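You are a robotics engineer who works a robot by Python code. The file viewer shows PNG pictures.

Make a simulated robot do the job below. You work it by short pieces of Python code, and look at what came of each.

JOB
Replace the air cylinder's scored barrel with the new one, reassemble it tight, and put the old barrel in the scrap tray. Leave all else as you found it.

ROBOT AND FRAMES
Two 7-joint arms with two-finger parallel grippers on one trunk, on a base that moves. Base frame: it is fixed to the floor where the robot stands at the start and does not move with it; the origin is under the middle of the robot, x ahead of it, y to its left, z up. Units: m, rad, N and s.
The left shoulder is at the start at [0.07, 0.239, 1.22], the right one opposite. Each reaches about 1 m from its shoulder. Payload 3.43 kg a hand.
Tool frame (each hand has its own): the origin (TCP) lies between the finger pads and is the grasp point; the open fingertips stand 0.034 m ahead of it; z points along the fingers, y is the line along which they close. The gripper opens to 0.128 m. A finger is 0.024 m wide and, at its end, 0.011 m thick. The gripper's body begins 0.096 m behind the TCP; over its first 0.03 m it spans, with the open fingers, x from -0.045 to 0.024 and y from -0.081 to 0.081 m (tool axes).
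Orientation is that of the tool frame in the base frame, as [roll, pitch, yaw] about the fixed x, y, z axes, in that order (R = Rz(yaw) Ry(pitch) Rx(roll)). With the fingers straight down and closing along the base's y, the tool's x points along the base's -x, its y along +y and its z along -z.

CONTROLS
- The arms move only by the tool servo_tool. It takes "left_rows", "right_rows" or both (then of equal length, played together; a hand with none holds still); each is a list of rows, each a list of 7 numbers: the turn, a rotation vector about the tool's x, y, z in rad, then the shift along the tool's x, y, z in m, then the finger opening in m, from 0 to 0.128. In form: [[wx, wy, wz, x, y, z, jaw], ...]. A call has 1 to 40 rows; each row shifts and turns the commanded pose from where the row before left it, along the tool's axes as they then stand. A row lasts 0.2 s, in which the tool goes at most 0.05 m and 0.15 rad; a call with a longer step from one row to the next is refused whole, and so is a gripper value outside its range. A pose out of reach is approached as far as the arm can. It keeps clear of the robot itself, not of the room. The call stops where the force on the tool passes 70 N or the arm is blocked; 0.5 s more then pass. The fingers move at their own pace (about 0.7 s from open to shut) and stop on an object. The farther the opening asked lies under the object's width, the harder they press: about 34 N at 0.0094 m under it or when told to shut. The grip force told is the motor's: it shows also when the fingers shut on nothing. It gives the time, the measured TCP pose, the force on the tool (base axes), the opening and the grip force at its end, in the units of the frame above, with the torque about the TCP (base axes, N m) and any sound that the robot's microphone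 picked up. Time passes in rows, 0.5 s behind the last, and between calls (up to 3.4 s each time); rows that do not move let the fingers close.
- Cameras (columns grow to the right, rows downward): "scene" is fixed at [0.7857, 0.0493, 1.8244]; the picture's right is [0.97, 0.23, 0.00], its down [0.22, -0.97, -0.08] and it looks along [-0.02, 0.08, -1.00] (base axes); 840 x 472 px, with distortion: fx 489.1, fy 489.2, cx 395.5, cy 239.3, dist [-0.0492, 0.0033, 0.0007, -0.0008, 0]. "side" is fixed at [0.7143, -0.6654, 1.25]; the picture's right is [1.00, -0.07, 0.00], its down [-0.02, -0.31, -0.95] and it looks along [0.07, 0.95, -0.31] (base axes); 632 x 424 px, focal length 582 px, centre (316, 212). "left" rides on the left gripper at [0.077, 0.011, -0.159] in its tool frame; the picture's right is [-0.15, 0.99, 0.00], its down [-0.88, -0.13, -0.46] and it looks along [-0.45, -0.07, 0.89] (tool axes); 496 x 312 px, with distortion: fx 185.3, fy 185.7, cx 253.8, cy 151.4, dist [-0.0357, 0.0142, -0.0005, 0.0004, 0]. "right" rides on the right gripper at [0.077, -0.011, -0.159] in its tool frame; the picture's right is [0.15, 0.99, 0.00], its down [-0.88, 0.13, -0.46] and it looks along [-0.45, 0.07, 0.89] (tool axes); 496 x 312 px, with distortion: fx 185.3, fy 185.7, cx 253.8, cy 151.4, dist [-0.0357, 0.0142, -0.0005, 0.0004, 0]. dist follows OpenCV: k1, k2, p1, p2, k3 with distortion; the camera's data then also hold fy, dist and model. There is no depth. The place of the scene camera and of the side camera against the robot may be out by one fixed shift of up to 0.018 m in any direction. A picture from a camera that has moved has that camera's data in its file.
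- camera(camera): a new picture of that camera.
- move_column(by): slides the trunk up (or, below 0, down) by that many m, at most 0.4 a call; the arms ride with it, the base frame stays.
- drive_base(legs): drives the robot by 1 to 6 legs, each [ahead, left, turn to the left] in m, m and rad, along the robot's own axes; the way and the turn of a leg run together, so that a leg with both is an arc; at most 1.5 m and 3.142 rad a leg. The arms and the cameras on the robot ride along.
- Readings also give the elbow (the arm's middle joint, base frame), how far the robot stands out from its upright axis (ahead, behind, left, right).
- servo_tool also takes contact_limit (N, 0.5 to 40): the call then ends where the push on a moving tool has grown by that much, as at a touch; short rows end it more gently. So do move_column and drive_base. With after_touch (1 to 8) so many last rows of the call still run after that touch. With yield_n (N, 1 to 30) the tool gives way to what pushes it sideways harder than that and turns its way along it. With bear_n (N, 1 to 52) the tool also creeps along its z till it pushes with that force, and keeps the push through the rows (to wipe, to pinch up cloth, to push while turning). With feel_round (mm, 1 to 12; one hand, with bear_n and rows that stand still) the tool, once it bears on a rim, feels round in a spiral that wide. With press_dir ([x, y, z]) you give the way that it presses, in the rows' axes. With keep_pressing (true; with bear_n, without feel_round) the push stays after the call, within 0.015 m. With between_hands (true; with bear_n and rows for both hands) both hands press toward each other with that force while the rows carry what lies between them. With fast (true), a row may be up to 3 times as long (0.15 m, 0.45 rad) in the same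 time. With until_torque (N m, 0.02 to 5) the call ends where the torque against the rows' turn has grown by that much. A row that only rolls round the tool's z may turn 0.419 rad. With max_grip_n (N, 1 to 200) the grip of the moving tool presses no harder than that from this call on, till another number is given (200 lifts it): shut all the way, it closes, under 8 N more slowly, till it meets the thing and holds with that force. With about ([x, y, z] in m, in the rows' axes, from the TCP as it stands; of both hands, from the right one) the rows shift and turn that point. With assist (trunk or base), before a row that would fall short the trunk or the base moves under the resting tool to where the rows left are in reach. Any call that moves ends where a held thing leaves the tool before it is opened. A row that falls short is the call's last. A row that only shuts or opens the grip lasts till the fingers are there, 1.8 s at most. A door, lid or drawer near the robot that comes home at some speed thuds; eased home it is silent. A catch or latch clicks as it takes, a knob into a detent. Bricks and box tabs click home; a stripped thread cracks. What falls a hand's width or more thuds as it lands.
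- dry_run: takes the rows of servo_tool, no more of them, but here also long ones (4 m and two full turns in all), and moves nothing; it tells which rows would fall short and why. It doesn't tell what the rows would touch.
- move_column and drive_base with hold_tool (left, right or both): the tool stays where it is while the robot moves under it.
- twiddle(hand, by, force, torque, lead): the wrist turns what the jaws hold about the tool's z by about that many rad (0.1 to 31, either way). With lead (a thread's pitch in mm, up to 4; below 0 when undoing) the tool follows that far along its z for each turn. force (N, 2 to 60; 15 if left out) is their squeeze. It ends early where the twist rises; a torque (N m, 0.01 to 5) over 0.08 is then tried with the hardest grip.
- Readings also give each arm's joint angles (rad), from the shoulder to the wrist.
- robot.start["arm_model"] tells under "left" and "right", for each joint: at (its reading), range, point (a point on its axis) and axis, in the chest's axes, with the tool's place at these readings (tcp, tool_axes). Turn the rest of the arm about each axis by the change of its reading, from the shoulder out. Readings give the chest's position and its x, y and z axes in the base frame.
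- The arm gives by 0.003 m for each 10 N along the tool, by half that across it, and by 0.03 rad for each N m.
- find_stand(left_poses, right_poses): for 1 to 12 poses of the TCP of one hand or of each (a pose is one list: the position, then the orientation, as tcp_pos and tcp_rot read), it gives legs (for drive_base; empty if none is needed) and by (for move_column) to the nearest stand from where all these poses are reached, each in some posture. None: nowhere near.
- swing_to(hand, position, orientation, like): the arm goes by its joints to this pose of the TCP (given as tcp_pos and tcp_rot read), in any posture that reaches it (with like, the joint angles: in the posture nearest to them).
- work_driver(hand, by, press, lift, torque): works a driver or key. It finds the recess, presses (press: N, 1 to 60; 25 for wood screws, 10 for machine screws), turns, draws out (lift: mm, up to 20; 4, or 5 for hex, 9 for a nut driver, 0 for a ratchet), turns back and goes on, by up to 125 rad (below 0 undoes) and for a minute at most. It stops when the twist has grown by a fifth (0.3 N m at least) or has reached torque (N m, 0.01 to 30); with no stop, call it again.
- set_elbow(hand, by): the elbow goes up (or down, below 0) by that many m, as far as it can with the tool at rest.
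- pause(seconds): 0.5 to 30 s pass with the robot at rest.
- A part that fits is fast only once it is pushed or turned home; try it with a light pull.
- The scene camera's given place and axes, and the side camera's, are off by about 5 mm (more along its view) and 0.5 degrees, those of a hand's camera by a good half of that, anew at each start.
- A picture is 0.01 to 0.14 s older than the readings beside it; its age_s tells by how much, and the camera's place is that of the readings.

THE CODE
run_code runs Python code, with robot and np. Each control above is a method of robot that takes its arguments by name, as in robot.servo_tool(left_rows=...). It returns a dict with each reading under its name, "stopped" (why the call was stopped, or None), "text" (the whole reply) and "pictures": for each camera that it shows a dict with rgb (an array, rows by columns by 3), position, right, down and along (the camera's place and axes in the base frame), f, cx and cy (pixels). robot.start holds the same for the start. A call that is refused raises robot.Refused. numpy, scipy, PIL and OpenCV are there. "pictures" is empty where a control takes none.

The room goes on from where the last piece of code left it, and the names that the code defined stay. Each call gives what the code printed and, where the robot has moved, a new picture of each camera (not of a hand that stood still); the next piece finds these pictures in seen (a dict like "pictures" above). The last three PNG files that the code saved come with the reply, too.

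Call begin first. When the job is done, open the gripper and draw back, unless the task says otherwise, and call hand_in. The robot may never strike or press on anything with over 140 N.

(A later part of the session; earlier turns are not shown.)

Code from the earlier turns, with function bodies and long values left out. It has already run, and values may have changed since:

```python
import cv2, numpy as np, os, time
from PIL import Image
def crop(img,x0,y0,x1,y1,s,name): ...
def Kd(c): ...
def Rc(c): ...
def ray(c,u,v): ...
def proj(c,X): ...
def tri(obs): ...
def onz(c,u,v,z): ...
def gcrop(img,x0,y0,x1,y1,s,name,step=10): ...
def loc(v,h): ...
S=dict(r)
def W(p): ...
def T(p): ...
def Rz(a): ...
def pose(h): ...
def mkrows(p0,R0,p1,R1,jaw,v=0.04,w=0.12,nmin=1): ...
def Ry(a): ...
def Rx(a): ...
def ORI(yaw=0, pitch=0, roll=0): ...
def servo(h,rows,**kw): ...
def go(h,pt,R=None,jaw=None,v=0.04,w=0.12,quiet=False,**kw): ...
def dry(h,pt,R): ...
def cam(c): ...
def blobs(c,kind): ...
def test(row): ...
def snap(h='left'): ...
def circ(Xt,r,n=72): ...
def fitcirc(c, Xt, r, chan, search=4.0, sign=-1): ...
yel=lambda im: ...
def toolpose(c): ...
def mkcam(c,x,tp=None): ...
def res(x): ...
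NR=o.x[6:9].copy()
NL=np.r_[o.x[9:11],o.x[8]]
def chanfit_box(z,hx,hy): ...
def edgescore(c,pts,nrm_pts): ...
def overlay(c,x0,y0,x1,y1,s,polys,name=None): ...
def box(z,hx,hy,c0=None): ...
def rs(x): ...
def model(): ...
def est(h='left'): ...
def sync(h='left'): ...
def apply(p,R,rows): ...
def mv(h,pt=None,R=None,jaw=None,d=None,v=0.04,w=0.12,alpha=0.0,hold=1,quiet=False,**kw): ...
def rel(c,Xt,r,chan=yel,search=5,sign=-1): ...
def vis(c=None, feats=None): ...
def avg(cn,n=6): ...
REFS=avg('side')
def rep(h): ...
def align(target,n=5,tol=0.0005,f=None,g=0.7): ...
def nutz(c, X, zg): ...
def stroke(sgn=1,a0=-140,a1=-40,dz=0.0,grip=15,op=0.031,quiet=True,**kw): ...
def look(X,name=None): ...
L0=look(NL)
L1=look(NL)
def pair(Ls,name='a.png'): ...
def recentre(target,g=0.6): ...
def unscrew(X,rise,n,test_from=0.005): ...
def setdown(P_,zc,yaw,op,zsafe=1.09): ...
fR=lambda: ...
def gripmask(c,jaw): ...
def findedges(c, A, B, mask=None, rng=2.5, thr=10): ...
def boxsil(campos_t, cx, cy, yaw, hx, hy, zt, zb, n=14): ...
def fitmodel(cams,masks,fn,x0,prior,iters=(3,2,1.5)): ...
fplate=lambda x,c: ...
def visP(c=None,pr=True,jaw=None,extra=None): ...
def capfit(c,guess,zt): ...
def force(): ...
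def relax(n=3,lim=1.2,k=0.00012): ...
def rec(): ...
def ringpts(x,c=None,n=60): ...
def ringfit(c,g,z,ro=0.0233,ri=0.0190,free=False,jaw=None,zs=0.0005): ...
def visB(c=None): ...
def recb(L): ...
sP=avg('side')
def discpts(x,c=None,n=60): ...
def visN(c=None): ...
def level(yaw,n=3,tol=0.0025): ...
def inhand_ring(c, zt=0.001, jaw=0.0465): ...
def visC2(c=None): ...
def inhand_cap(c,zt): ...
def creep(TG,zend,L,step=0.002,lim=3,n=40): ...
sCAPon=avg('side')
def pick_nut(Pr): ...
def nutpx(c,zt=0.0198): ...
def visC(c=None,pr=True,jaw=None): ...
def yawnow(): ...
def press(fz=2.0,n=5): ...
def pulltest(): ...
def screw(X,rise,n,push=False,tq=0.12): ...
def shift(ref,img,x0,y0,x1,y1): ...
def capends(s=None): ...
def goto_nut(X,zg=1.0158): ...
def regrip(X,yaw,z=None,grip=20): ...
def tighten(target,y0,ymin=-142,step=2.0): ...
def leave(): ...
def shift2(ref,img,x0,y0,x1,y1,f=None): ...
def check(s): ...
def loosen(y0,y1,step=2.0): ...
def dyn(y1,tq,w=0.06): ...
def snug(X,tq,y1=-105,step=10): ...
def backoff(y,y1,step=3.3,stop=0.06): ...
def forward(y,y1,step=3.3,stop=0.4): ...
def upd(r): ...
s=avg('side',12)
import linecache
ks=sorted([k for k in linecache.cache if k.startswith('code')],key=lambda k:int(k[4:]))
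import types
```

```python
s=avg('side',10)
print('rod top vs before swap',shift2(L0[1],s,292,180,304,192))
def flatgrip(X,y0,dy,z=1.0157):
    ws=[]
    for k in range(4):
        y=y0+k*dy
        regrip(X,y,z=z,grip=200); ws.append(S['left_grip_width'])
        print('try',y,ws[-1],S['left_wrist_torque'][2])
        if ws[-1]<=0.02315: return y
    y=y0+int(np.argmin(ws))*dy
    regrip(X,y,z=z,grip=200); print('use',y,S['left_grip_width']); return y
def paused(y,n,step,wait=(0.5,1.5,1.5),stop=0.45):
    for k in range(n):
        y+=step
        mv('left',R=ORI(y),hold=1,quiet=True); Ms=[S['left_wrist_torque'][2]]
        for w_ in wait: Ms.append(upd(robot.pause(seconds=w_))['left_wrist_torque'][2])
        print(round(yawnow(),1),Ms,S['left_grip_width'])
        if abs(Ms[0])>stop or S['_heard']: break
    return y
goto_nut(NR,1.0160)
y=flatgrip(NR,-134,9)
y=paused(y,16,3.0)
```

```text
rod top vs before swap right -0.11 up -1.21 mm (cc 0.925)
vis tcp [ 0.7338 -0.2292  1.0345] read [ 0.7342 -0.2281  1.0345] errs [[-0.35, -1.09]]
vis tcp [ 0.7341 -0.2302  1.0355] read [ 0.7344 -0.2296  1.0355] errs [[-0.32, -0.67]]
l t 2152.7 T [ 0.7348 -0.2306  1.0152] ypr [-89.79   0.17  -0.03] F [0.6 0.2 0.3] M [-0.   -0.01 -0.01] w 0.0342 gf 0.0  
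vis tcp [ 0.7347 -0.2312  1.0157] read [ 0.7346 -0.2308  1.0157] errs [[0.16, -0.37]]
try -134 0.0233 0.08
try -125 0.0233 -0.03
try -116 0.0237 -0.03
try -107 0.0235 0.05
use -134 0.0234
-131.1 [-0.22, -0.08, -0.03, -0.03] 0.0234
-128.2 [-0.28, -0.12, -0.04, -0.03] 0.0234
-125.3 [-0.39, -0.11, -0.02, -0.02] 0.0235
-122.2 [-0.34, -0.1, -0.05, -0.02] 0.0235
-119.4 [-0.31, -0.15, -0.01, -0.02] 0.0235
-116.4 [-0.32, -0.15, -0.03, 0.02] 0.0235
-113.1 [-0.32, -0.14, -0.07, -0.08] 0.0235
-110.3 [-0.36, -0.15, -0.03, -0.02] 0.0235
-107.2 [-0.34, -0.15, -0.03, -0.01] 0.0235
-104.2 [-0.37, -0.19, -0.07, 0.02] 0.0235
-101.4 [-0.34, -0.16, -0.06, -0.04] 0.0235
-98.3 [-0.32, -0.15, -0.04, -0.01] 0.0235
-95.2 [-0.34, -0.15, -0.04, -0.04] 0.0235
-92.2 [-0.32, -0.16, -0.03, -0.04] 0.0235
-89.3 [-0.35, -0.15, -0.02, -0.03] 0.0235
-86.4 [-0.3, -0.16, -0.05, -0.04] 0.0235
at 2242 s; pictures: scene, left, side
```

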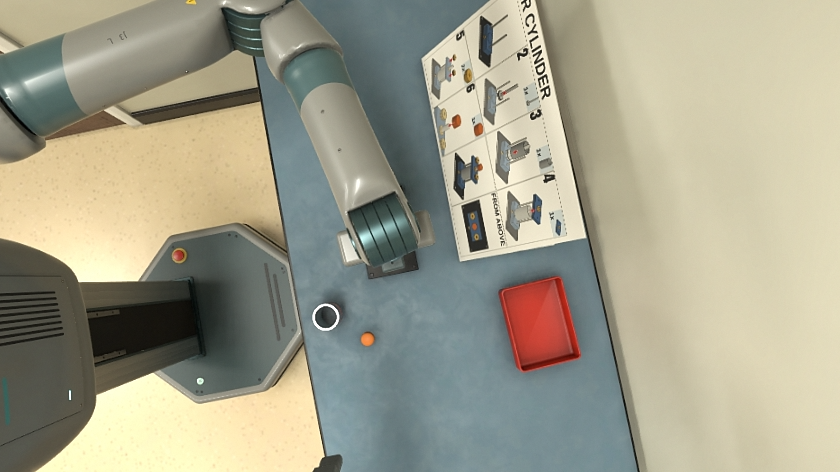

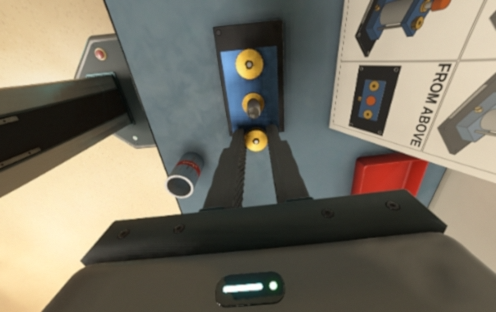

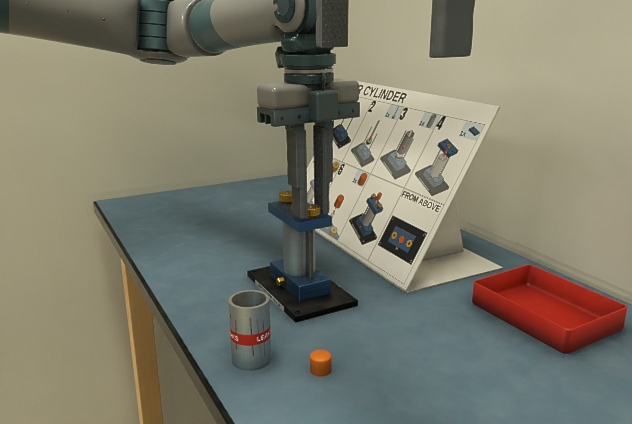

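```python
leave()
sNow=avg('side',12)
refs={'REFS':REFS,'L0':L0[1],'L1':L1[1],'sP':sP,'sCAPon':sCAPon,'now':sNow}
for k,v in refs.items():
    if k not in('REFS','now'): print(k,shift2(v,sNow,294,180,304,190))
tiles=[]
for k,v in refs.items():
    im=cv2.resize(np.clip(v['rgb'],0,255).astype(np.uint8)[170:240,266:336],None,fx=6,fy=6,interpolation=cv2.INTER_CUBIC).copy()
    cv2.putText(im,k,(5,410),0,0.7,(255,255,255),2)
    for yy in (183,200): cv2.line(im,(0,int((yy-170+.5)*6)),(419,int((yy-170+.5)*6)),(255,0,0),1)
    tiles.append(im)
Image.fromarray(np.vstack([np.hstack(tiles[:3]),np.hstack(tiles[3:])])).save('a.png')
```

```text
L0 right -0.20 up -1.99 mm (cc 0.802)
L1 right -0.13 up -2.34 mm (cc 0.833)
sP right -0.80 up -1.08 mm (cc 0.945)
sCAPon right 0.13 up -0.86 mm (cc 0.946)
at 2246 s; pictures: scene, left, side, a.png
```

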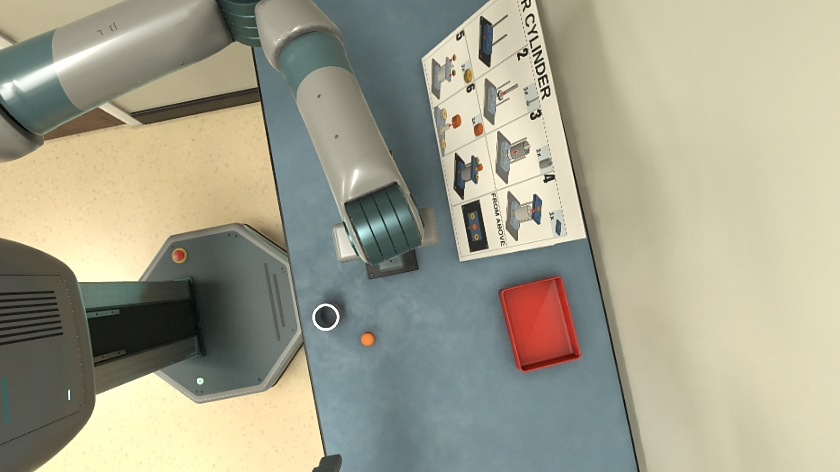

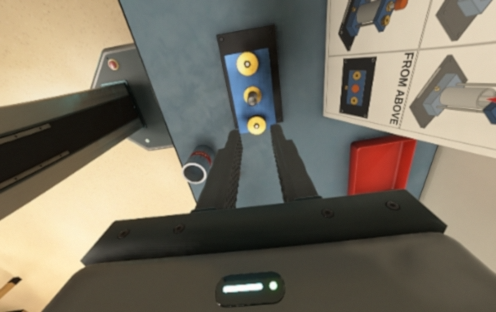

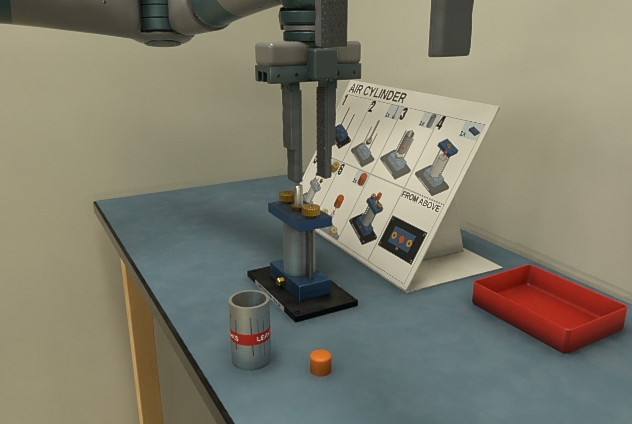

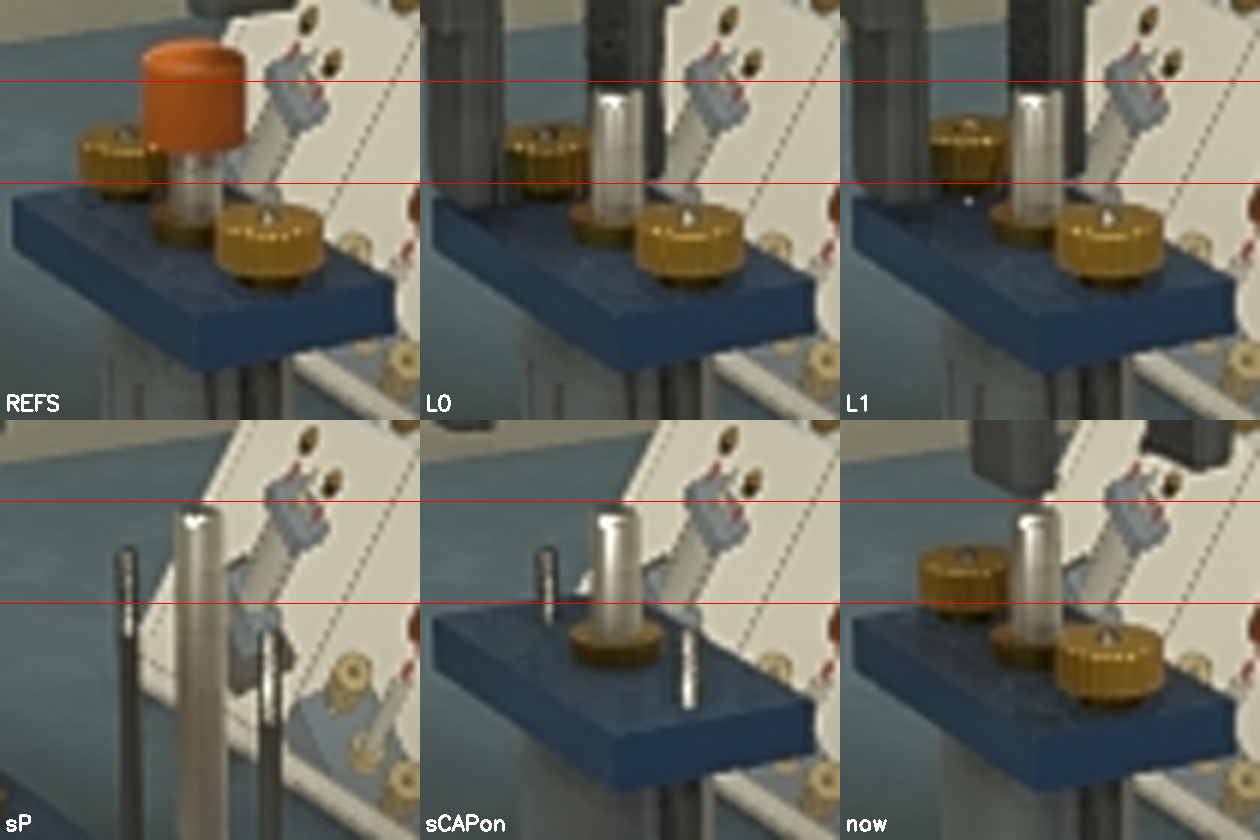

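```python
goto_nut(NR,1.0160)
tot=48
for k in range(3):
    regrip(NR,-140,z=1.0160,grip=200)
    y,done=backoff(-140,-40,step=3.3,stop=0.045)
    tot+=y+140
    capends()
    if done: break
print(tot,done)
```

```text
vis tcp [ 0.734  -0.2301  1.0357] read [ 0.7335 -0.2309  1.0357] errs [[0.56, 0.82]]
l t 2250.4 T [ 0.7354 -0.2291  1.0172] ypr [-90.02   0.29  -0.09] F [-0.1  0.  -0.3] M [-0.01  0.01  0.03] w 0.034 gf 0.0  
vis tcp [ 0.7349 -0.23    1.0165] read [ 0.7352 -0.2306  1.0165] errs [[-0.29, 0.59]]
vis tcp [ 0.735  -0.231   1.0176] read [ 0.7356 -0.232   1.0176] errs [[-0.58, 1.0]]
[(-137.2, -0.26, 0.0238), (-134.4, -0.21, 0.0238), (-130.6, -0.04, 0.0238), (-127.3, -0.09, 0.0236), (-124.1, -0.1, 0.0235), (-120.8, -0.12, 0.0233), (-117.7, -0.21, 0.0232), (-114.4, -0.27, 0.0232), (-111.1, -0.27, 0.0232), (-107.9, -0.24, 0.0232), (-104.6, -0.25, 0.0232), (-101.2, -0.27, 0.0232), (-98.0, -0.31, 0.0233), (-94.7, -0.23, 0.0233), (-90.9, -0.25, 0.0233), (-88.0, -0.25, 0.0233), (-84.6, -0.25, 0.0233), (-81.5, -0.23, 0.0233), (-78.0, -0.25, 0.0233), (-74.7, -0.17, 0.0233), (-71.4, -0.19, 0.0233), (-68.3, -0.21, 0.0233), (-64.6, -0.27, 0.0233), (-61.5, -0.21, 0.0233), (-58.3, -0.23, 0.0233), (-54.8, -0.19, 0.0233), (-51.3, -0.22, 0.0233), (-48.3, -0.22, 0.0233), (-45.2, -0.17, 0.0233), (-41.7, -0.22, 0.0233)]
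cap rise mm: right end (np.float64(0.07), np.float64(1.0)) (np.float64(0.07), np.float64(0.996)) left end (np.float64(-0.36), np.float64(0.998))
[(-137.3, -0.13, 0.0235), (-134.2, -0.21, 0.0234), (-130.8, -0.15, 0.0234), (-127.5, -0.18, 0.0234), (-124.3, -0.21, 0.0234), (-120.8, -0.17, 0.0234), (-117.6, -0.13, 0.0234), (-114.3, -0.12, 0.0234), (-111.0, -0.14, 0.0234), (-107.7, -0.14, 0.0234), (-104.2, -0.12, 0.0234), (-101.1, -0.14, 0.0234), (-97.8, -0.15, 0.0234), (-94.4, -0.19, 0.0234), (-91.0, -0.17, 0.0234), (-87.9, -0.14, 0.0234), (-84.6, -0.14, 0.0234), (-81.3, -0.14, 0.0234), (-77.9, -0.14, 0.0234), (-74.5, -0.13, 0.0234), (-71.3, -0.1, 0.0234), (-68.1, -0.15, 0.0234), (-64.6, -0.09, 0.0234), (-61.3, -0.08, 0.0234), (-57.8, -0.09, 0.0234), (-54.5, -0.07, 0.0234), (-51.4, -0.1, 0.0234), (-48.2, -0.07, 0.0234), (-44.8, -0.07, 0.0234), (-41.5, -0.07, 0.0234)]
cap rise mm: right end (np.float64(0.22), np.float64(0.999)) (np.float64(0.22), np.float64(0.996)) left end (np.float64(-0.51), np.float64(0.999))
[(-137.2, -0.12, 0.0235), (-133.9, -0.08, 0.0235), (-130.5, -0.1, 0.0235), (-127.3, -0.1, 0.0235), (-124.1, -0.07, 0.0235), (-120.6, -0.07, 0.0235), (-117.2, -0.07, 0.0233), (-114.3, -0.05, 0.0233), (-110.8, -0.05, 0.0233), (-107.2, -0.08, 0.0233), (-104.1, -0.08, 0.0234), (-100.8, -0.04, 0.0234), (-97.4, -0.09, 0.0234), (-94.3, -0.07, 0.0234), (-90.9, -0.11, 0.0234), (-87.6, -0.09, 0.0234), (-84.3, -0.09, 0.0234), (-81.0, -0.07, 0.0234), (-77.8, -0.08, 0.0234), (-74.4, -0.08, 0.0234), (-71.2, -0.05, 0.0234), (-67.6, -0.08, 0.0234), (-64.2, -0.06, 0.0234), (-61.3, -0.05, 0.0234), (-58.0, -0.07, 0.0234), (-54.6, -0.06, 0.0234), (-51.2, -0.07, 0.0234), (-47.8, -0.07, 0.0234), (-44.6, -0.06, 0.0234), (-41.3, -0.05, 0.0233)]
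cap rise mm: right end (np.float64(0.44), np.float64(0.998)) (np.float64(0.36), np.float64(0.997)) left end (np.float64(-0.51), np.float64(0.998))
344.99999999999983 False
at 2334 s; pictures: scene, left, side
```

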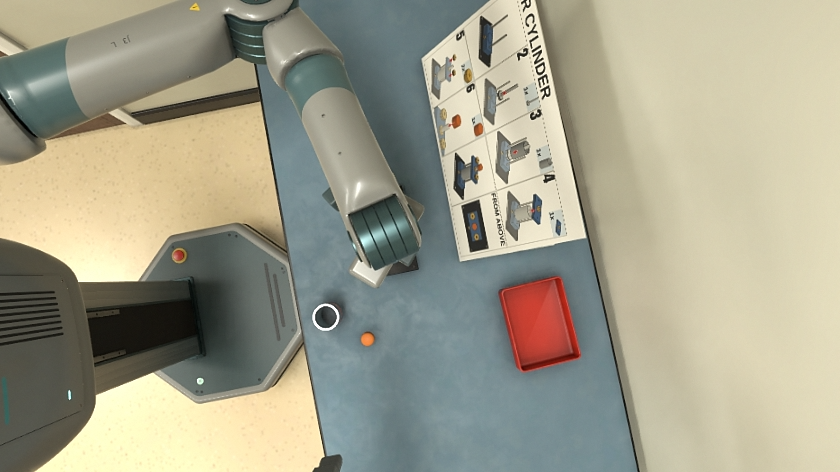

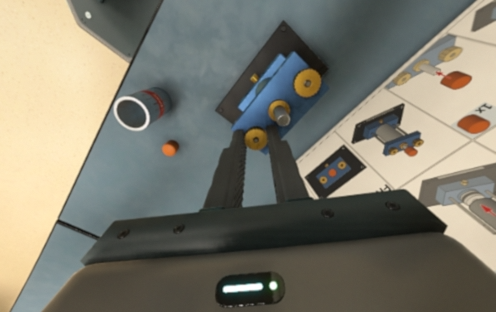

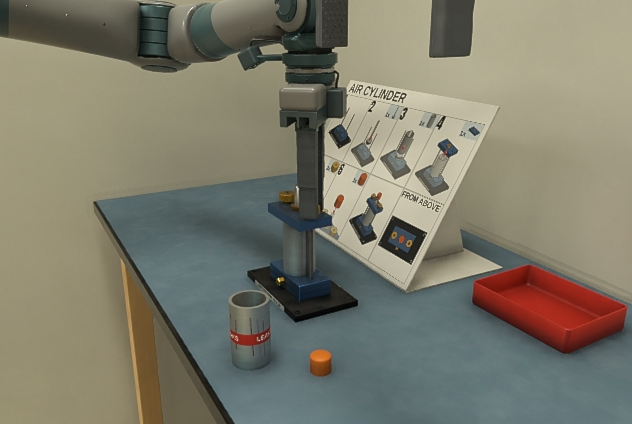

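```python
leave()
s=avg('side',10);check(s)
goto_nut(NL,1.0160)
regrip(NL,-50,z=1.0156,grip=200)
y=paused(-50,24,-3.0,wait=(0.5,1.0),stop=0.36)
print('back')
y=paused(y,10,3.0,wait=(0.5,1.0),stop=0.6)
print(y)
```

```text
nut R right -0.17 up 0.26 mm (cc 0.998)
nut L right 0.12 up -0.52 mm (cc 0.998)
cap R right 0.05 up 0.46 mm (cc 0.999)
cap L right -0.23 up -0.40 mm (cc 0.992)
base right -0.03 up -0.08 mm (cc 0.999)
vis tcp [ 0.7332 -0.1594  1.0362] read [ 0.7328 -0.1591  1.0362] errs [[0.39, -0.36]]
vis tcp [ 0.7343 -0.1556  1.0367] read [ 0.7343 -0.1558  1.0367] errs [[0.02, 0.21]]
vis tcp [ 0.7344 -0.1566  1.0359] read [ 0.7337 -0.1566  1.0359] errs [[0.71, 0.06]]
l t 2343.9 T [ 0.7347 -0.1565  1.0163] ypr [-90.08   0.06   0.15] F [ 0.1  0.3 -0.2] M [-0.04  0.02  0.01] w 0.0344 gf 0.1  
vis tcp [ 0.7336 -0.1568  1.0159] read [ 0.7349 -0.1568  1.0159] errs [[-1.28, -0.01]]
-53.2 [0.07, 0.09, 0.06] 0.0237
-55.9 [0.03, 0.02, -0.03] 0.0236
-59.1 [0.1, 0.09, -0.03] 0.0233
-62.1 [0.17, 0.09, 0.09] 0.0232
-65.0 [0.27, 0.14, 0.09] 0.0232
-68.1 [0.23, 0.13, 0.07] 0.0232
-71.2 [0.2, 0.15, 0.08] 0.0232
-73.9 [0.24, 0.13, 0.07] 0.0232
-76.8 [0.26, 0.14, 0.08] 0.0232
-79.7 [0.21, 0.13, 0.06] 0.0232
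-82.8 [0.29, 0.14, 0.1] 0.0232
-85.8 [0.25, 0.13, 0.09] 0.0232
-88.9 [0.28, 0.15, 0.08] 0.0232
-91.6 [0.28, 0.14, 0.1] 0.0232
-94.8 [0.31, 0.14, 0.09] 0.0232
-97.8 [0.28, 0.15, 0.06] 0.0232
-100.7 [0.27, 0.18, 0.1] 0.0232
-103.7 [0.3, 0.15, 0.1] 0.0232
-106.8 [0.3, 0.16, 0.05] 0.0233
-109.7 [0.2, 0.16, 0.07] 0.0233
-112.6 [0.32, 0.18, 0.13] 0.0233
-115.5 [0.35, 0.39, 0.35] 0.0233
-118.7 [0.36, 0.38, 0.33] 0.0235
-121.5 [0.33, 0.3, 0.29] 0.0237
back
-119.0 [0.02, 0.05, 0.04] 0.0237
-116.4 [-0.12, -0.04, -0.03] 0.0234
-112.9 [-0.13, -0.04, -0.02] 0.0235
-110.4 [-0.07, -0.07, -0.05] 0.0234
-107.1 [-0.24, -0.14, -0.04] 0.0234
-104.1 [-0.22, -0.13, -0.04] 0.0234
-100.9 [-0.28, -0.09, -0.06] 0.0234
-98.2 [-0.26, -0.16, -0.04] 0.0234
-95.1 [-0.25, -0.12, -0.03] 0.0234
-92.1 [-0.26, -0.08, -0.06] 0.0234
-92.0
at 2422 s; pictures: scene, left, side
```

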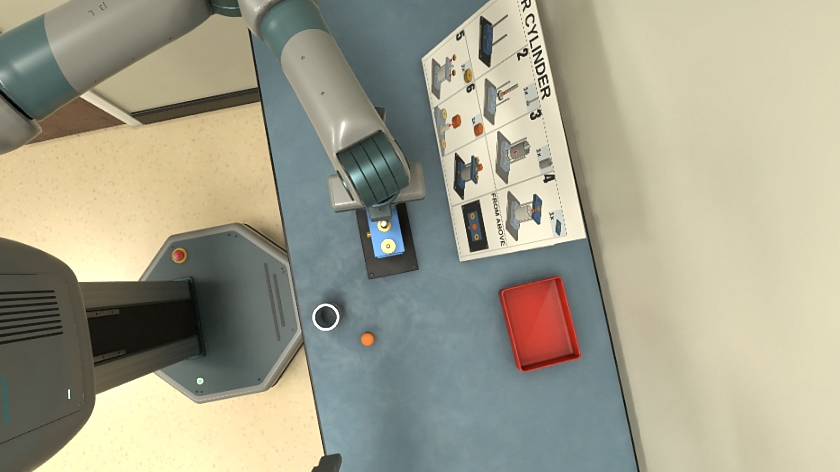

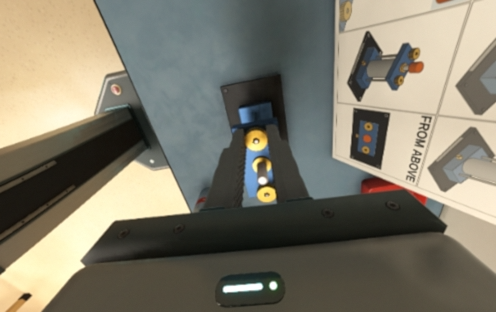

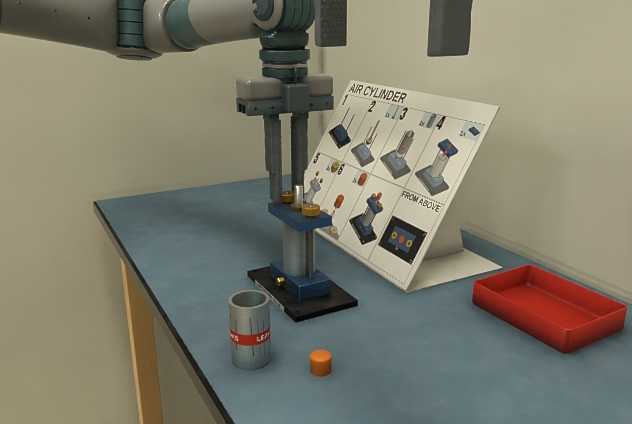

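```python
cnt=18.
def ustroke(X,z,slow=False,a0=-126,a1=-54,grip=18):
    regrip(X,a0,z=z,grip=200 if slow else grip)
    w0=S['left_grip_width']
    if slow:
        y=a0;Ms=[]
        while y<a1-0.1:
            y+=3; mv('left',R=ORI(y),hold=2,quiet=True); Ms.append(S['left_wrist_torque'][2])
        print('M',np.round(np.mean(np.reshape(Ms,(-1,4)),1),2))
    else:
        mv('left',R=ORI(a1),d=[0,0,(a1-a0)/360*0.001],w=0.15,hold=2,quiet=True)
    return w0,S['left_grip_width'],S['left_wrist_torque'][2]
for k in range(3):
    o=ustroke(NL,1.0158,slow=True); cnt+=72; print(cnt,o)
capends()
for k in range(11):
    o=ustroke(NL,1.0158+(cnt-250)/360*0.001); cnt+=72; print(cnt,o,force().round(1))
print('turns',cnt/360); pulltest()
```

```text
M [-0.2  -0.16 -0.17 -0.15 -0.16 -0.1 ]
90.0 (0.0236, 0.0236, -0.12)
M [-0.13 -0.13 -0.1  -0.1  -0.08 -0.08]
162.0 (0.024, 0.024, -0.07)
M [-0.04 -0.06 -0.05 -0.04 -0.02 -0.05]
234.0 (0.0237, 0.0237, -0.06)
cap rise mm: right end (np.float64(0.0), np.float64(1.0)) (np.float64(0.15), np.float64(0.998)) left end (np.float64(0.22), np.float64(0.99))
306.0 (0.0238, 0.0238, -0.04) [-1.6  1.6 -0.1]
378.0 (0.0242, 0.0242, -0.02) [-3.8 -0.6  0.8]
450.0 (0.0237, 0.0237, -0.01) [-0.9  1.8  1. ]
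522.0 (0.0243, 0.024, -0.04) [-1.3 -0.9  2.3]
594.0 (0.0242, 0.0242, -0.03) [-0.5 -0.7  4.9]
666.0 (0.0236, 0.0236, -0.05) [ 1.7 -1.5  4.1]
738.0 (0.0241, 0.0241, -0.03) [-3.6  1.7 -0.1]
810.0 (0.0236, 0.0236, -0.06) [0.2 1.5 2.1]
882.0 (0.0241, 0.0241, -0.03) [-0.9  0.5  0.1]
954.0 (0.0242, 0.0242, -0.02) [-1.7 -1.7 -0. ]
1026.0 (0.0236, 0.0236, -0.02) [-0.8 -1.8  0.1]
turns 2.85
pull 2.2 fz -4.53 dz -0.0
at 2581 s; pictures: scene, left, side
```

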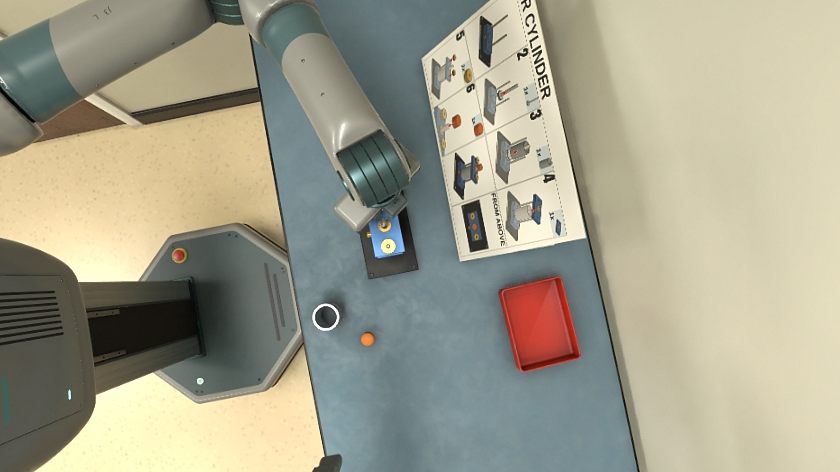

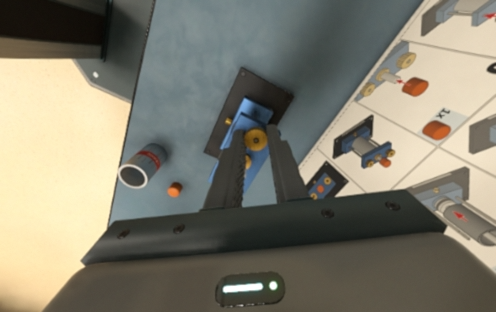

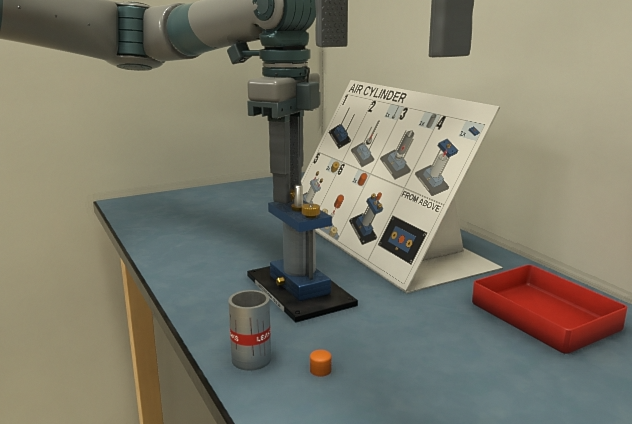

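```python
held=True
for k in range(12):
    regrip(NL,-126,z=1.0158+(cnt-250)/360*0.001,grip=18)
    for a1 in (-90,-54):
        mv('left',R=ORI(a1),d=[0,0,0.0001],w=0.15,hold=2,quiet=True); cnt+=36
        print(cnt,round(cnt/360,2),S['left_grip_width'],end=' ')
        held=pulltest()
        if not held: break
    if not held: break
rep('left')
```

```text
1062.0 2.95 0.0241 pull 2.2 fz -4.73 dz -0.0
1098.0 3.05 0.0241 pull 2.2 fz -4.08 dz 0.2
1134.0 3.15 0.0239 pull 2.2 fz -3.97 dz 1.0
1170.0 3.25 0.0239 pull 3.3 fz -4.71 dz 0.0
1206.0 3.35 0.0237 pull 2.2 fz -4.59 dz -1.0
1242.0 3.45 0.0237 pull 2.2 fz -5.23 dz 0.0
1278.0 3.55 0.024 pull 4.4 fz -5.93 dz -0.4
1314.0 3.65 0.024 pull 3.3 fz -5.88 dz 0.0
1350.0 3.75 0.0236 pull 3.3 fz -5.78 dz 0.6
1386.0 3.85 0.0236 pull 3.3 fz -4.0 dz -0.0
1422.0 3.95 0.0239 pull 1.1 fz -3.05 dz -0.0
1458.0 4.05 0.0239 pull 2.2 fz -4.33 dz 0.0
1494.0 4.15 0.024 pull 2.2 fz -7.57 dz 0.0
1530.0 4.25 0.024 pull 3.3 fz -4.87 dz 0.0
1566.0 4.35 0.0237 pull 2.2 fz -5.41 dz 0.1
1602.0 4.45 0.0237 pull 2.2 fz -3.83 dz 0.3
1638.0 4.55 0.0242 pull 3.3 fz -5.99 dz 0.7
1674.0 4.65 0.0242 pull 4.4 fz -0.47 dz 4.1
l t 2711.9 T [ 0.7339 -0.157   1.0194] ypr [-54.04   0.11  -0.26] F [-3.3  0.5  0.3] M [-0.01  0.07  0.  ] w 0.0242 gf 16.8
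at 2712 s; pictures: scene, side
```

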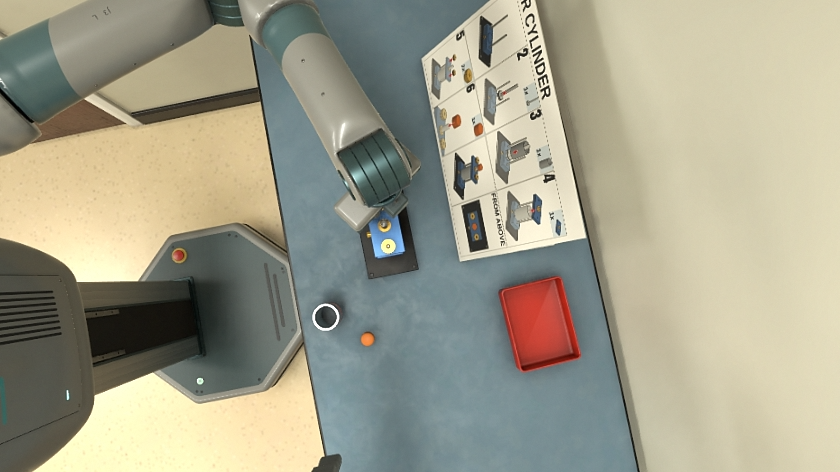

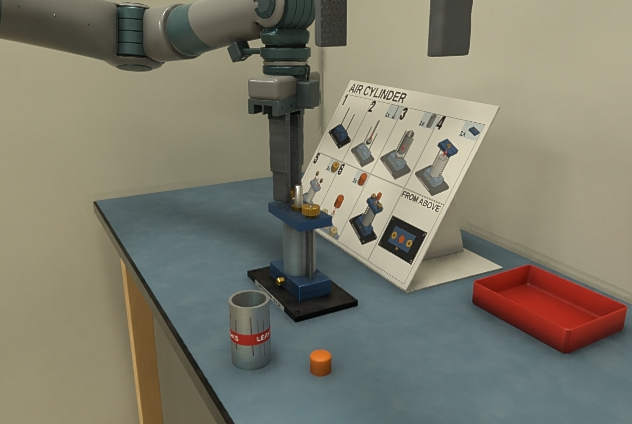

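```python
mv('left',d=[0,0,0.007],v=0.002,contact_limit=4)
relax()
upd(robot.pause(seconds=2))
s=avg('side',6);capends(s)
mv('left',d=[0,0,-0.005],v=0.001,contact_limit=2)
for i in range(14):
    mv('left',d=[0,0,-0.0005],hold=2,quiet=True); F=force(); print(T(est()[0]).round(4),F.round(1))
    if F[2]>1.2: break
for a in (-72,-90,-108,-126):
    mv('left',R=ORI(a),d=[0,0,-0.00005],w=0.1,hold=2,quiet=True,until_torque=0.15); print(a,S['left_wrist_torque'][2],force().round(1),end=' ')
    held=pulltest()
print(held)
```

```text
l t 2713.1 T [ 0.7349 -0.1577  1.0282] ypr [-54.15  -0.06   0.02] F [ 0.4 -0.2 -0.2] M [ 0.02 -0.01 -0.01] w 0.0242 gf 16.9  
cap rise mm: right end (np.float64(0.0), np.float64(1.0)) (np.float64(0.22), np.float64(0.999)) left end (np.float64(0.15), np.float64(0.994))
l t 2716.8 T [ 0.7351 -0.1563  1.0213] ypr [-54.15   0.06   0.02] F [ 0.5  1.3 -0.6] M [ 0.04 -0.03 -0.01] w 0.0242 gf 16.5 STOP stopped in row 6 (left hand): the force on the tool changed by as much as was asked; the commanded pose now li 
[ 0.7342 -0.1582  1.0221] [-0.4  1.  -0.4]
[ 0.7342 -0.1582  1.0221] [-0.3  1.1 -0.6]
[ 0.7342 -0.1582  1.0221] [-0.   1.  -0.9]
[ 0.7343 -0.1573  1.0212] [-0.   1.5 -0.2]
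[ 0.7346 -0.1568  1.019 ] [ 1.7  1.4 -0.4]
[ 0.7346 -0.1568  1.019 ] [ 0.5  1.4 -1.1]
[ 0.7346 -0.1568  1.0189] [ 0.1  1.5 -0.2]
[ 0.7346 -0.1568  1.019 ] [-0.3  3.1  2.1]
-72 0.04 [-0.4  1.8  2.2] pull 3.3 fz -5.21 dz 0.0
-90 0.04 [-2.6  2.4  3.7] pull 4.4 fz -8.03 dz 1.3
-108 0.02 [-2.   1.7  2.4] pull 3.3 fz -3.93 dz -0.1
-126 0.05 [-1.3  1.2  0.7] pull 3.3 fz -4.62 dz 0.3
True
at 2741 s; pictures: scene, left, side
```

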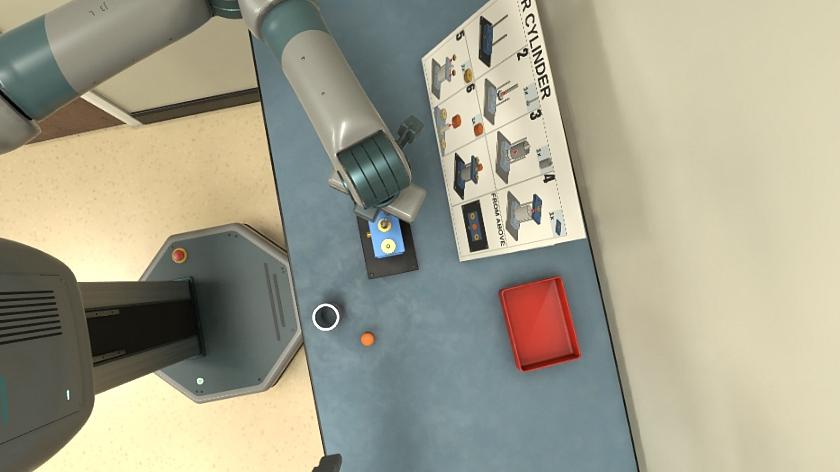

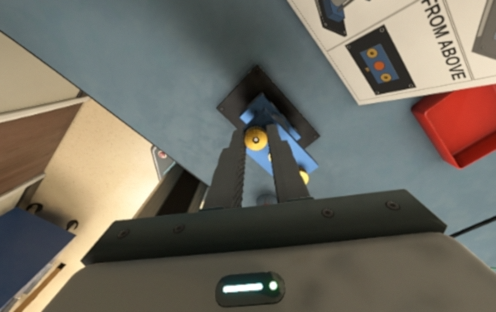

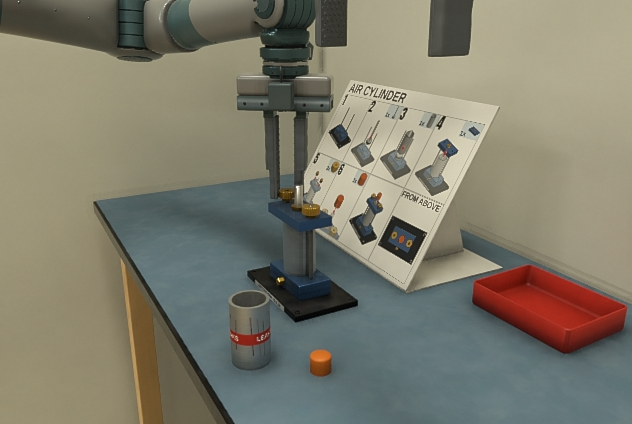

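```python
cnt=72.
def dstroke(X,z,a0=-54,a1=-126,grip=18,tq=0.12):
    regrip(X,a0,z=z,grip=grip)
    r=mv('left',R=ORI(a1),d=[0,0,(a1-a0)/360*0.001],w=0.1,hold=2,quiet=True,until_torque=tq)
    return r
for k in range(16):
    r=dstroke(NL,1.0158+max(0,4-cnt/360)*0.001); cnt+=-54-yawnow()
    print(round(cnt),S['left_grip_width'],S['left_wrist_torque'][2],force().round(1),r['stopped'])
    if r['stopped']: break
leave()
s=avg('side',12);check(s);capends(s);print(cnt/360)
```

```text
144 0.0235 0.0 [-2.4 -1.3 -0.4] None
216 0.0242 0.01 [-2.  -2.6 -0.2] None
288 0.0239 0.03 [-0.6 -1.8  1.7] None
360 0.0237 0.02 [ 0.2 -1.7 -0.5] None
432 0.0242 0.02 [-2.5  0.7 -0.1] None
504 0.0236 0.0 [-0.8  2.   2. ] None
576 0.024 0.04 [2.8 0.6 3.1] None
648 0.0241 0.03 [-0.7  1.5  0.1] None
720 0.0236 -0.01 [1.3 2.7 0.2] None
792 0.024 0.06 [3.2 0.7 0.3] None
865 0.0239 0.06 [-3.5  1.9  0.2] None
937 0.0239 -0.01 [-0.9  1.3 -0.1] None
1009 0.0239 0.01 [ 2.4  0.9 -0.8] None
1082 0.0235 0.02 [-1.8  1.  -1.9] None
1154 0.0241 0.03 [-2.  -2.9  0.5] None
1227 0.0238 0.01 [-3.2  0.8  0.2] None
nut R right -0.12 up 0.39 mm (cc 0.997)
nut L right 0.02 up 0.37 mm (cc 0.998)
cap R right -0.10 up 0.19 mm (cc 0.997)
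cap L right 0.33 up -0.16 mm (cc 0.991)
base right -0.01 up 0.00 mm (cc 0.999)
cap rise mm: right end (np.float64(-0.07), np.float64(1.0)) (np.float64(0.15), np.float64(0.999)) left end (np.float64(0.0), np.float64(0.996))
3.407460795067442
at 2887 s; pictures: scene, left, side
```

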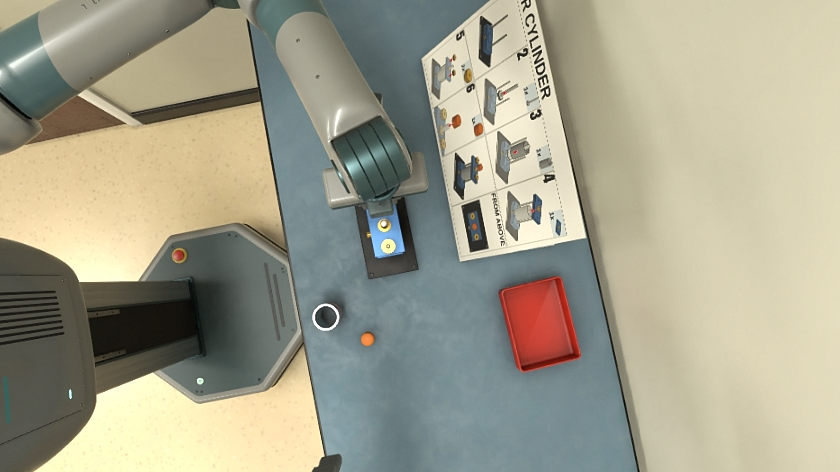

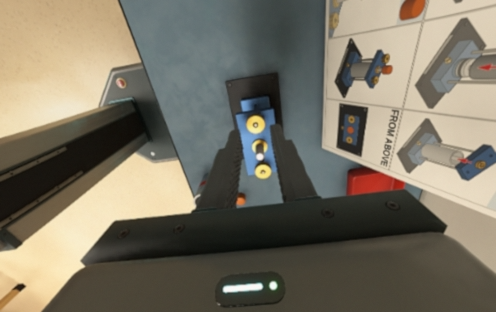

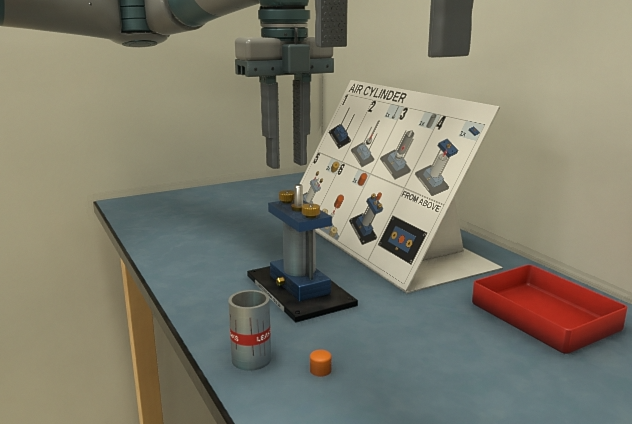

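```python
goto_nut(NL,1.0162)
def sstroke(X,z,a0=-54,a1=-126,step=3,stop=0.33):
    regrip(X,a0,z=z,grip=200)
    y=a0;Ms=[];ws=[]
    while y>a1+0.1:
        y-=step; mv('left',R=ORI(y),hold=2,quiet=True); Ms.append(S['left_wrist_torque'][2]); ws.append(S['left_grip_width'])
        if Ms[-1]>stop: break
    print('M',[float(m) for m in Ms],'w',min(ws),max(ws))
    return y,Ms[-1]>stop
for k in range(4):
    y,hit=sstroke(NL,1.0160); cnt+=-54-y; print('cnt',round(cnt/360,2),hit)
    if hit: break
capends()
```

```text
vis tcp [ 0.7344 -0.1571  1.0368] read [ 0.7343 -0.1576  1.0368] errs [[0.05, 0.56]]
l t 2891.2 T [ 0.7353 -0.1566  1.0159] ypr [-90.19  -0.06  -0.15] F [-0.1  0.   0.2] M [0.04 0.01 0.02] w 0.034 gf 0.1  
vis tcp [ 0.7345 -0.1555  1.0161] read [ 0.7342 -0.1569  1.0161] errs [[0.28, 1.39]]
vis tcp [ 0.7335 -0.1572  1.0144] read [ 0.7332 -0.1576  1.0144] errs [[0.3, 0.4]]
vis tcp [ 0.735  -0.157   1.0148] read [ 0.7349 -0.157   1.0148] errs [[0.17, -0.01]]
M [0.02, -0.01, 0.03, 0.04, 0.03, 0.04, 0.03, 0.04, 0.03, 0.02, 0.05, 0.04, 0.02, 0.09, 0.03, -0.03, 0.06, 0.02, 0.04, 0.01, 0.04, 0.03, 0.05, 0.07] w 0.0236 0.0237
cnt 3.61 False
M [0.01, -0.01, -0.04, 0.0, 0.05, 0.01, 0.01, 0.0, 0.01, 0.02, 0.06, 0.01, 0.04, 0.05, 0.01, 0.0, 0.03, 0.03, -0.02, 0.05, 0.0, 0.0, 0.03, 0.03] w 0.024 0.024
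cnt 3.81 False
M [0.05, 0.03, 0.04, 0.06, 0.01, 0.06, 0.01, 0.04, 0.06, 0.03, 0.01, 0.03, 0.02, 0.03, 0.03, 0.0, 0.02, -0.01, 0.05, 0.05, 0.02, 0.04, 0.0, 0.01] w 0.0235 0.0235
cnt 4.01 False
M [0.02, 0.06, 0.03, 0.05, 0.07, 0.07, 0.05, 0.05, 0.02, 0.08, 0.08, 0.03, 0.07, 0.06, 0.1, 0.09, 0.09, 0.1, 0.11, 0.08, 0.07, 0.07, 0.11, 0.06] w 0.0238 0.0238
cnt 4.21 False
cap rise mm: right end (np.float64(0.29), np.float64(0.999)) (np.float64(0.29), np.float64(0.996)) left end (np.float64(-0.36), np.float64(0.998))
at 2983 s; pictures: scene, left, side
```

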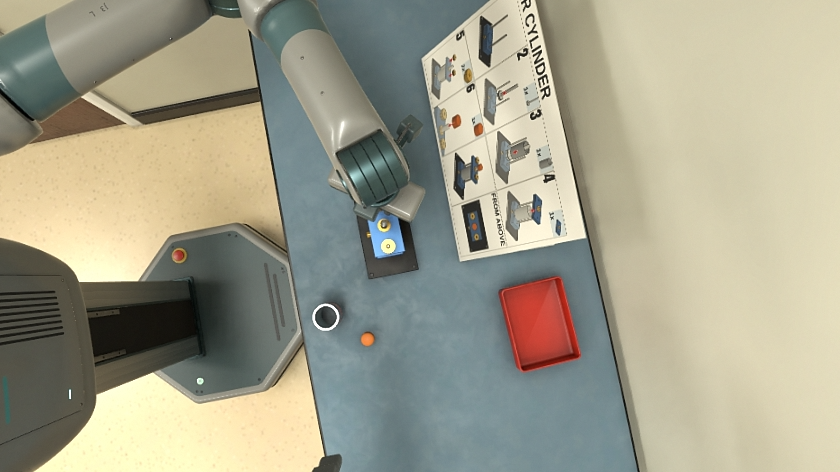

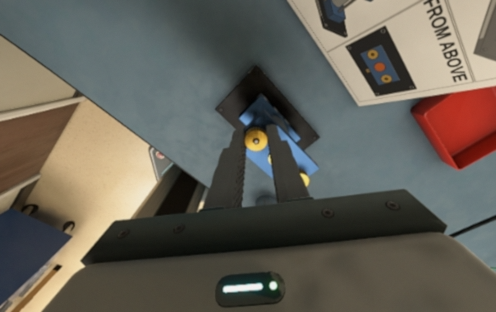

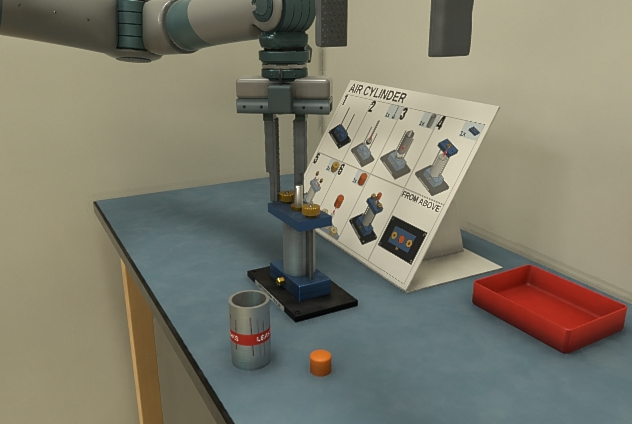

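```python
def to_stop(X,z,a0,a1=-132,step=3.0,soft=0.2):
    # steps forward; waits for the torque to relax when it is high; a torque that stays is the firm stop
    y=a0;log=[]
    while y-step>=a1:
        y-=step; mv('left',R=ORI(y),hold=2,quiet=True); M=S['left_wrist_torque'][2]; M2=M
        if M>soft:
            M2=upd(robot.pause(seconds=1.0))['left_wrist_torque'][2]
        log.append((int(y),float(M),float(M2),float(S['left_grip_width'])))
        if S['_heard']: break
        if M>soft and M2>0.27:
            M3=upd(robot.pause(seconds=2.0))['left_wrist_torque'][2]
            if M3>0.25: print(log,'static',M3); return y,True
    print(log); return y,False
for k in range(3):
    regrip(NL,-54,z=1.0156,grip=200)
    y,hit=to_stop(NL,1.0156,-54); cnt+=-54-y; print('cnt',round(cnt/360,2),hit)
    if hit: break
leave()
s=avg('side',12);check(s);capends(s)
```

```text
[(-57, 0.11, 0.11, 0.0236), (-60, 0.14, 0.14, 0.0236), (-63, 0.06, 0.06, 0.0236), (-66, 0.16, 0.16, 0.0236), (-69, 0.16, 0.16, 0.0236), (-72, 0.12, 0.12, 0.0236), (-75, 0.11, 0.11, 0.0236), (-78, 0.1, 0.1, 0.0236), (-81, 0.14, 0.14, 0.0236), (-84, 0.17, 0.17, 0.0236), (-87, 0.14, 0.14, 0.0236), (-90, 0.16, 0.16, 0.0236), (-93, 0.13, 0.13, 0.0236), (-96, 0.14, 0.14, 0.0236), (-99, 0.19, 0.19, 0.0236), (-102, 0.17, 0.17, 0.0236), (-105, 0.12, 0.12, 0.0236), (-108, 0.17, 0.17, 0.0236), (-111, 0.13, 0.13, 0.0236), (-114, 0.2, 0.2, 0.0236), (-117, 0.18, 0.18, 0.0236), (-120, 0.13, 0.13, 0.0236), (-123, 0.2, 0.2, 0.0236), (-126, 0.2, 0.2, 0.0236), (-129, 0.21, 0.08, 0.0236), (-132, 0.13, 0.13, 0.0236)]
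cnt 4.42 False
[(-57, 0.19, 0.19, 0.0238), (-60, 0.08, 0.08, 0.0233), (-63, 0.12, 0.12, 0.023), (-66, 0.13, 0.13, 0.0229), (-69, 0.19, 0.19, 0.0229), (-72, 0.19, 0.19, 0.0229), (-75, 0.19, 0.19, 0.0229), (-78, 0.21, 0.13, 0.0229), (-81, 0.19, 0.19, 0.0229), (-84, 0.17, 0.17, 0.0229), (-87, 0.23, 0.08, 0.0229), (-90, 0.24, 0.1, 0.0229), (-93, 0.19, 0.19, 0.0229), (-96, 0.22, 0.08, 0.0229), (-99, 0.22, 0.1, 0.0229), (-102, 0.23, 0.16, 0.0229), (-105, 0.25, 0.12, 0.023), (-108, 0.27, 0.09, 0.023), (-111, 0.21, 0.07, 0.023), (-114, 0.29, 0.13, 0.023), (-117, 0.26, 0.14, 0.023), (-120, 0.29, 0.11, 0.023), (-123, 0.28, 0.11, 0.023), (-126, 0.28, 0.1, 0.023), (-129, 0.32, 0.11, 0.023), (-132, 0.32, 0.11, 0.023)]
cnt 4.64 False
[(-57, 0.19, 0.19, 0.0236), (-60, 0.15, 0.15, 0.0236), (-63, 0.02, 0.02, 0.0237), (-66, 0.08, 0.08, 0.0232), (-69, 0.24, 0.15, 0.0231), (-72, 0.33, 0.13, 0.0231), (-75, 0.34, 0.16, 0.0232), (-78, 0.32, 0.13, 0.0232), (-81, 0.37, 0.1, 0.0232), (-84, 0.33, 0.07, 0.0232), (-87, 0.33, 0.13, 0.0232), (-90, 0.31, 0.15, 0.0232), (-93, 0.31, 0.16, 0.0232), (-96, 0.37, 0.14, 0.0232), (-99, 0.28, 0.12, 0.0239), (-102, 0.3, 0.06, 0.024), (-105, 0.29, 0.15, 0.0239), (-108, 0.28, 0.11, 0.0239), (-111, 0.23, 0.13, 0.0239), (-114, 0.18, 0.18, 0.0239), (-117, 0.13, 0.13, 0.0237), (-120, 0.14, 0.14, 0.0236), (-123, 0.15, 0.15, 0.0234), (-126, 0.19, 0.19, 0.0233), (-129, 0.27, 0.15, 0.0233), (-132, 0.32, 0.18, 0.0234)]
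cnt 4.86 False
nut R right -0.11 up 0.41 mm (cc 0.998)
nut L right -0.10 up -0.56 mm (cc 0.997)
cap R right -0.24 up 0.56 mm (cc 0.998)
cap L right -0.40 up -0.70 mm (cc 0.984)
base right 0.03 up 0.03 mm (cc 0.999)
cap rise mm: right end (np.float64(0.51), np.float64(0.998)) (np.float64(0.29), np.float64(0.994)) left end (np.float64(-0.94), np.float64(0.997))
at 3093 s; pictures: scene, left, side
```

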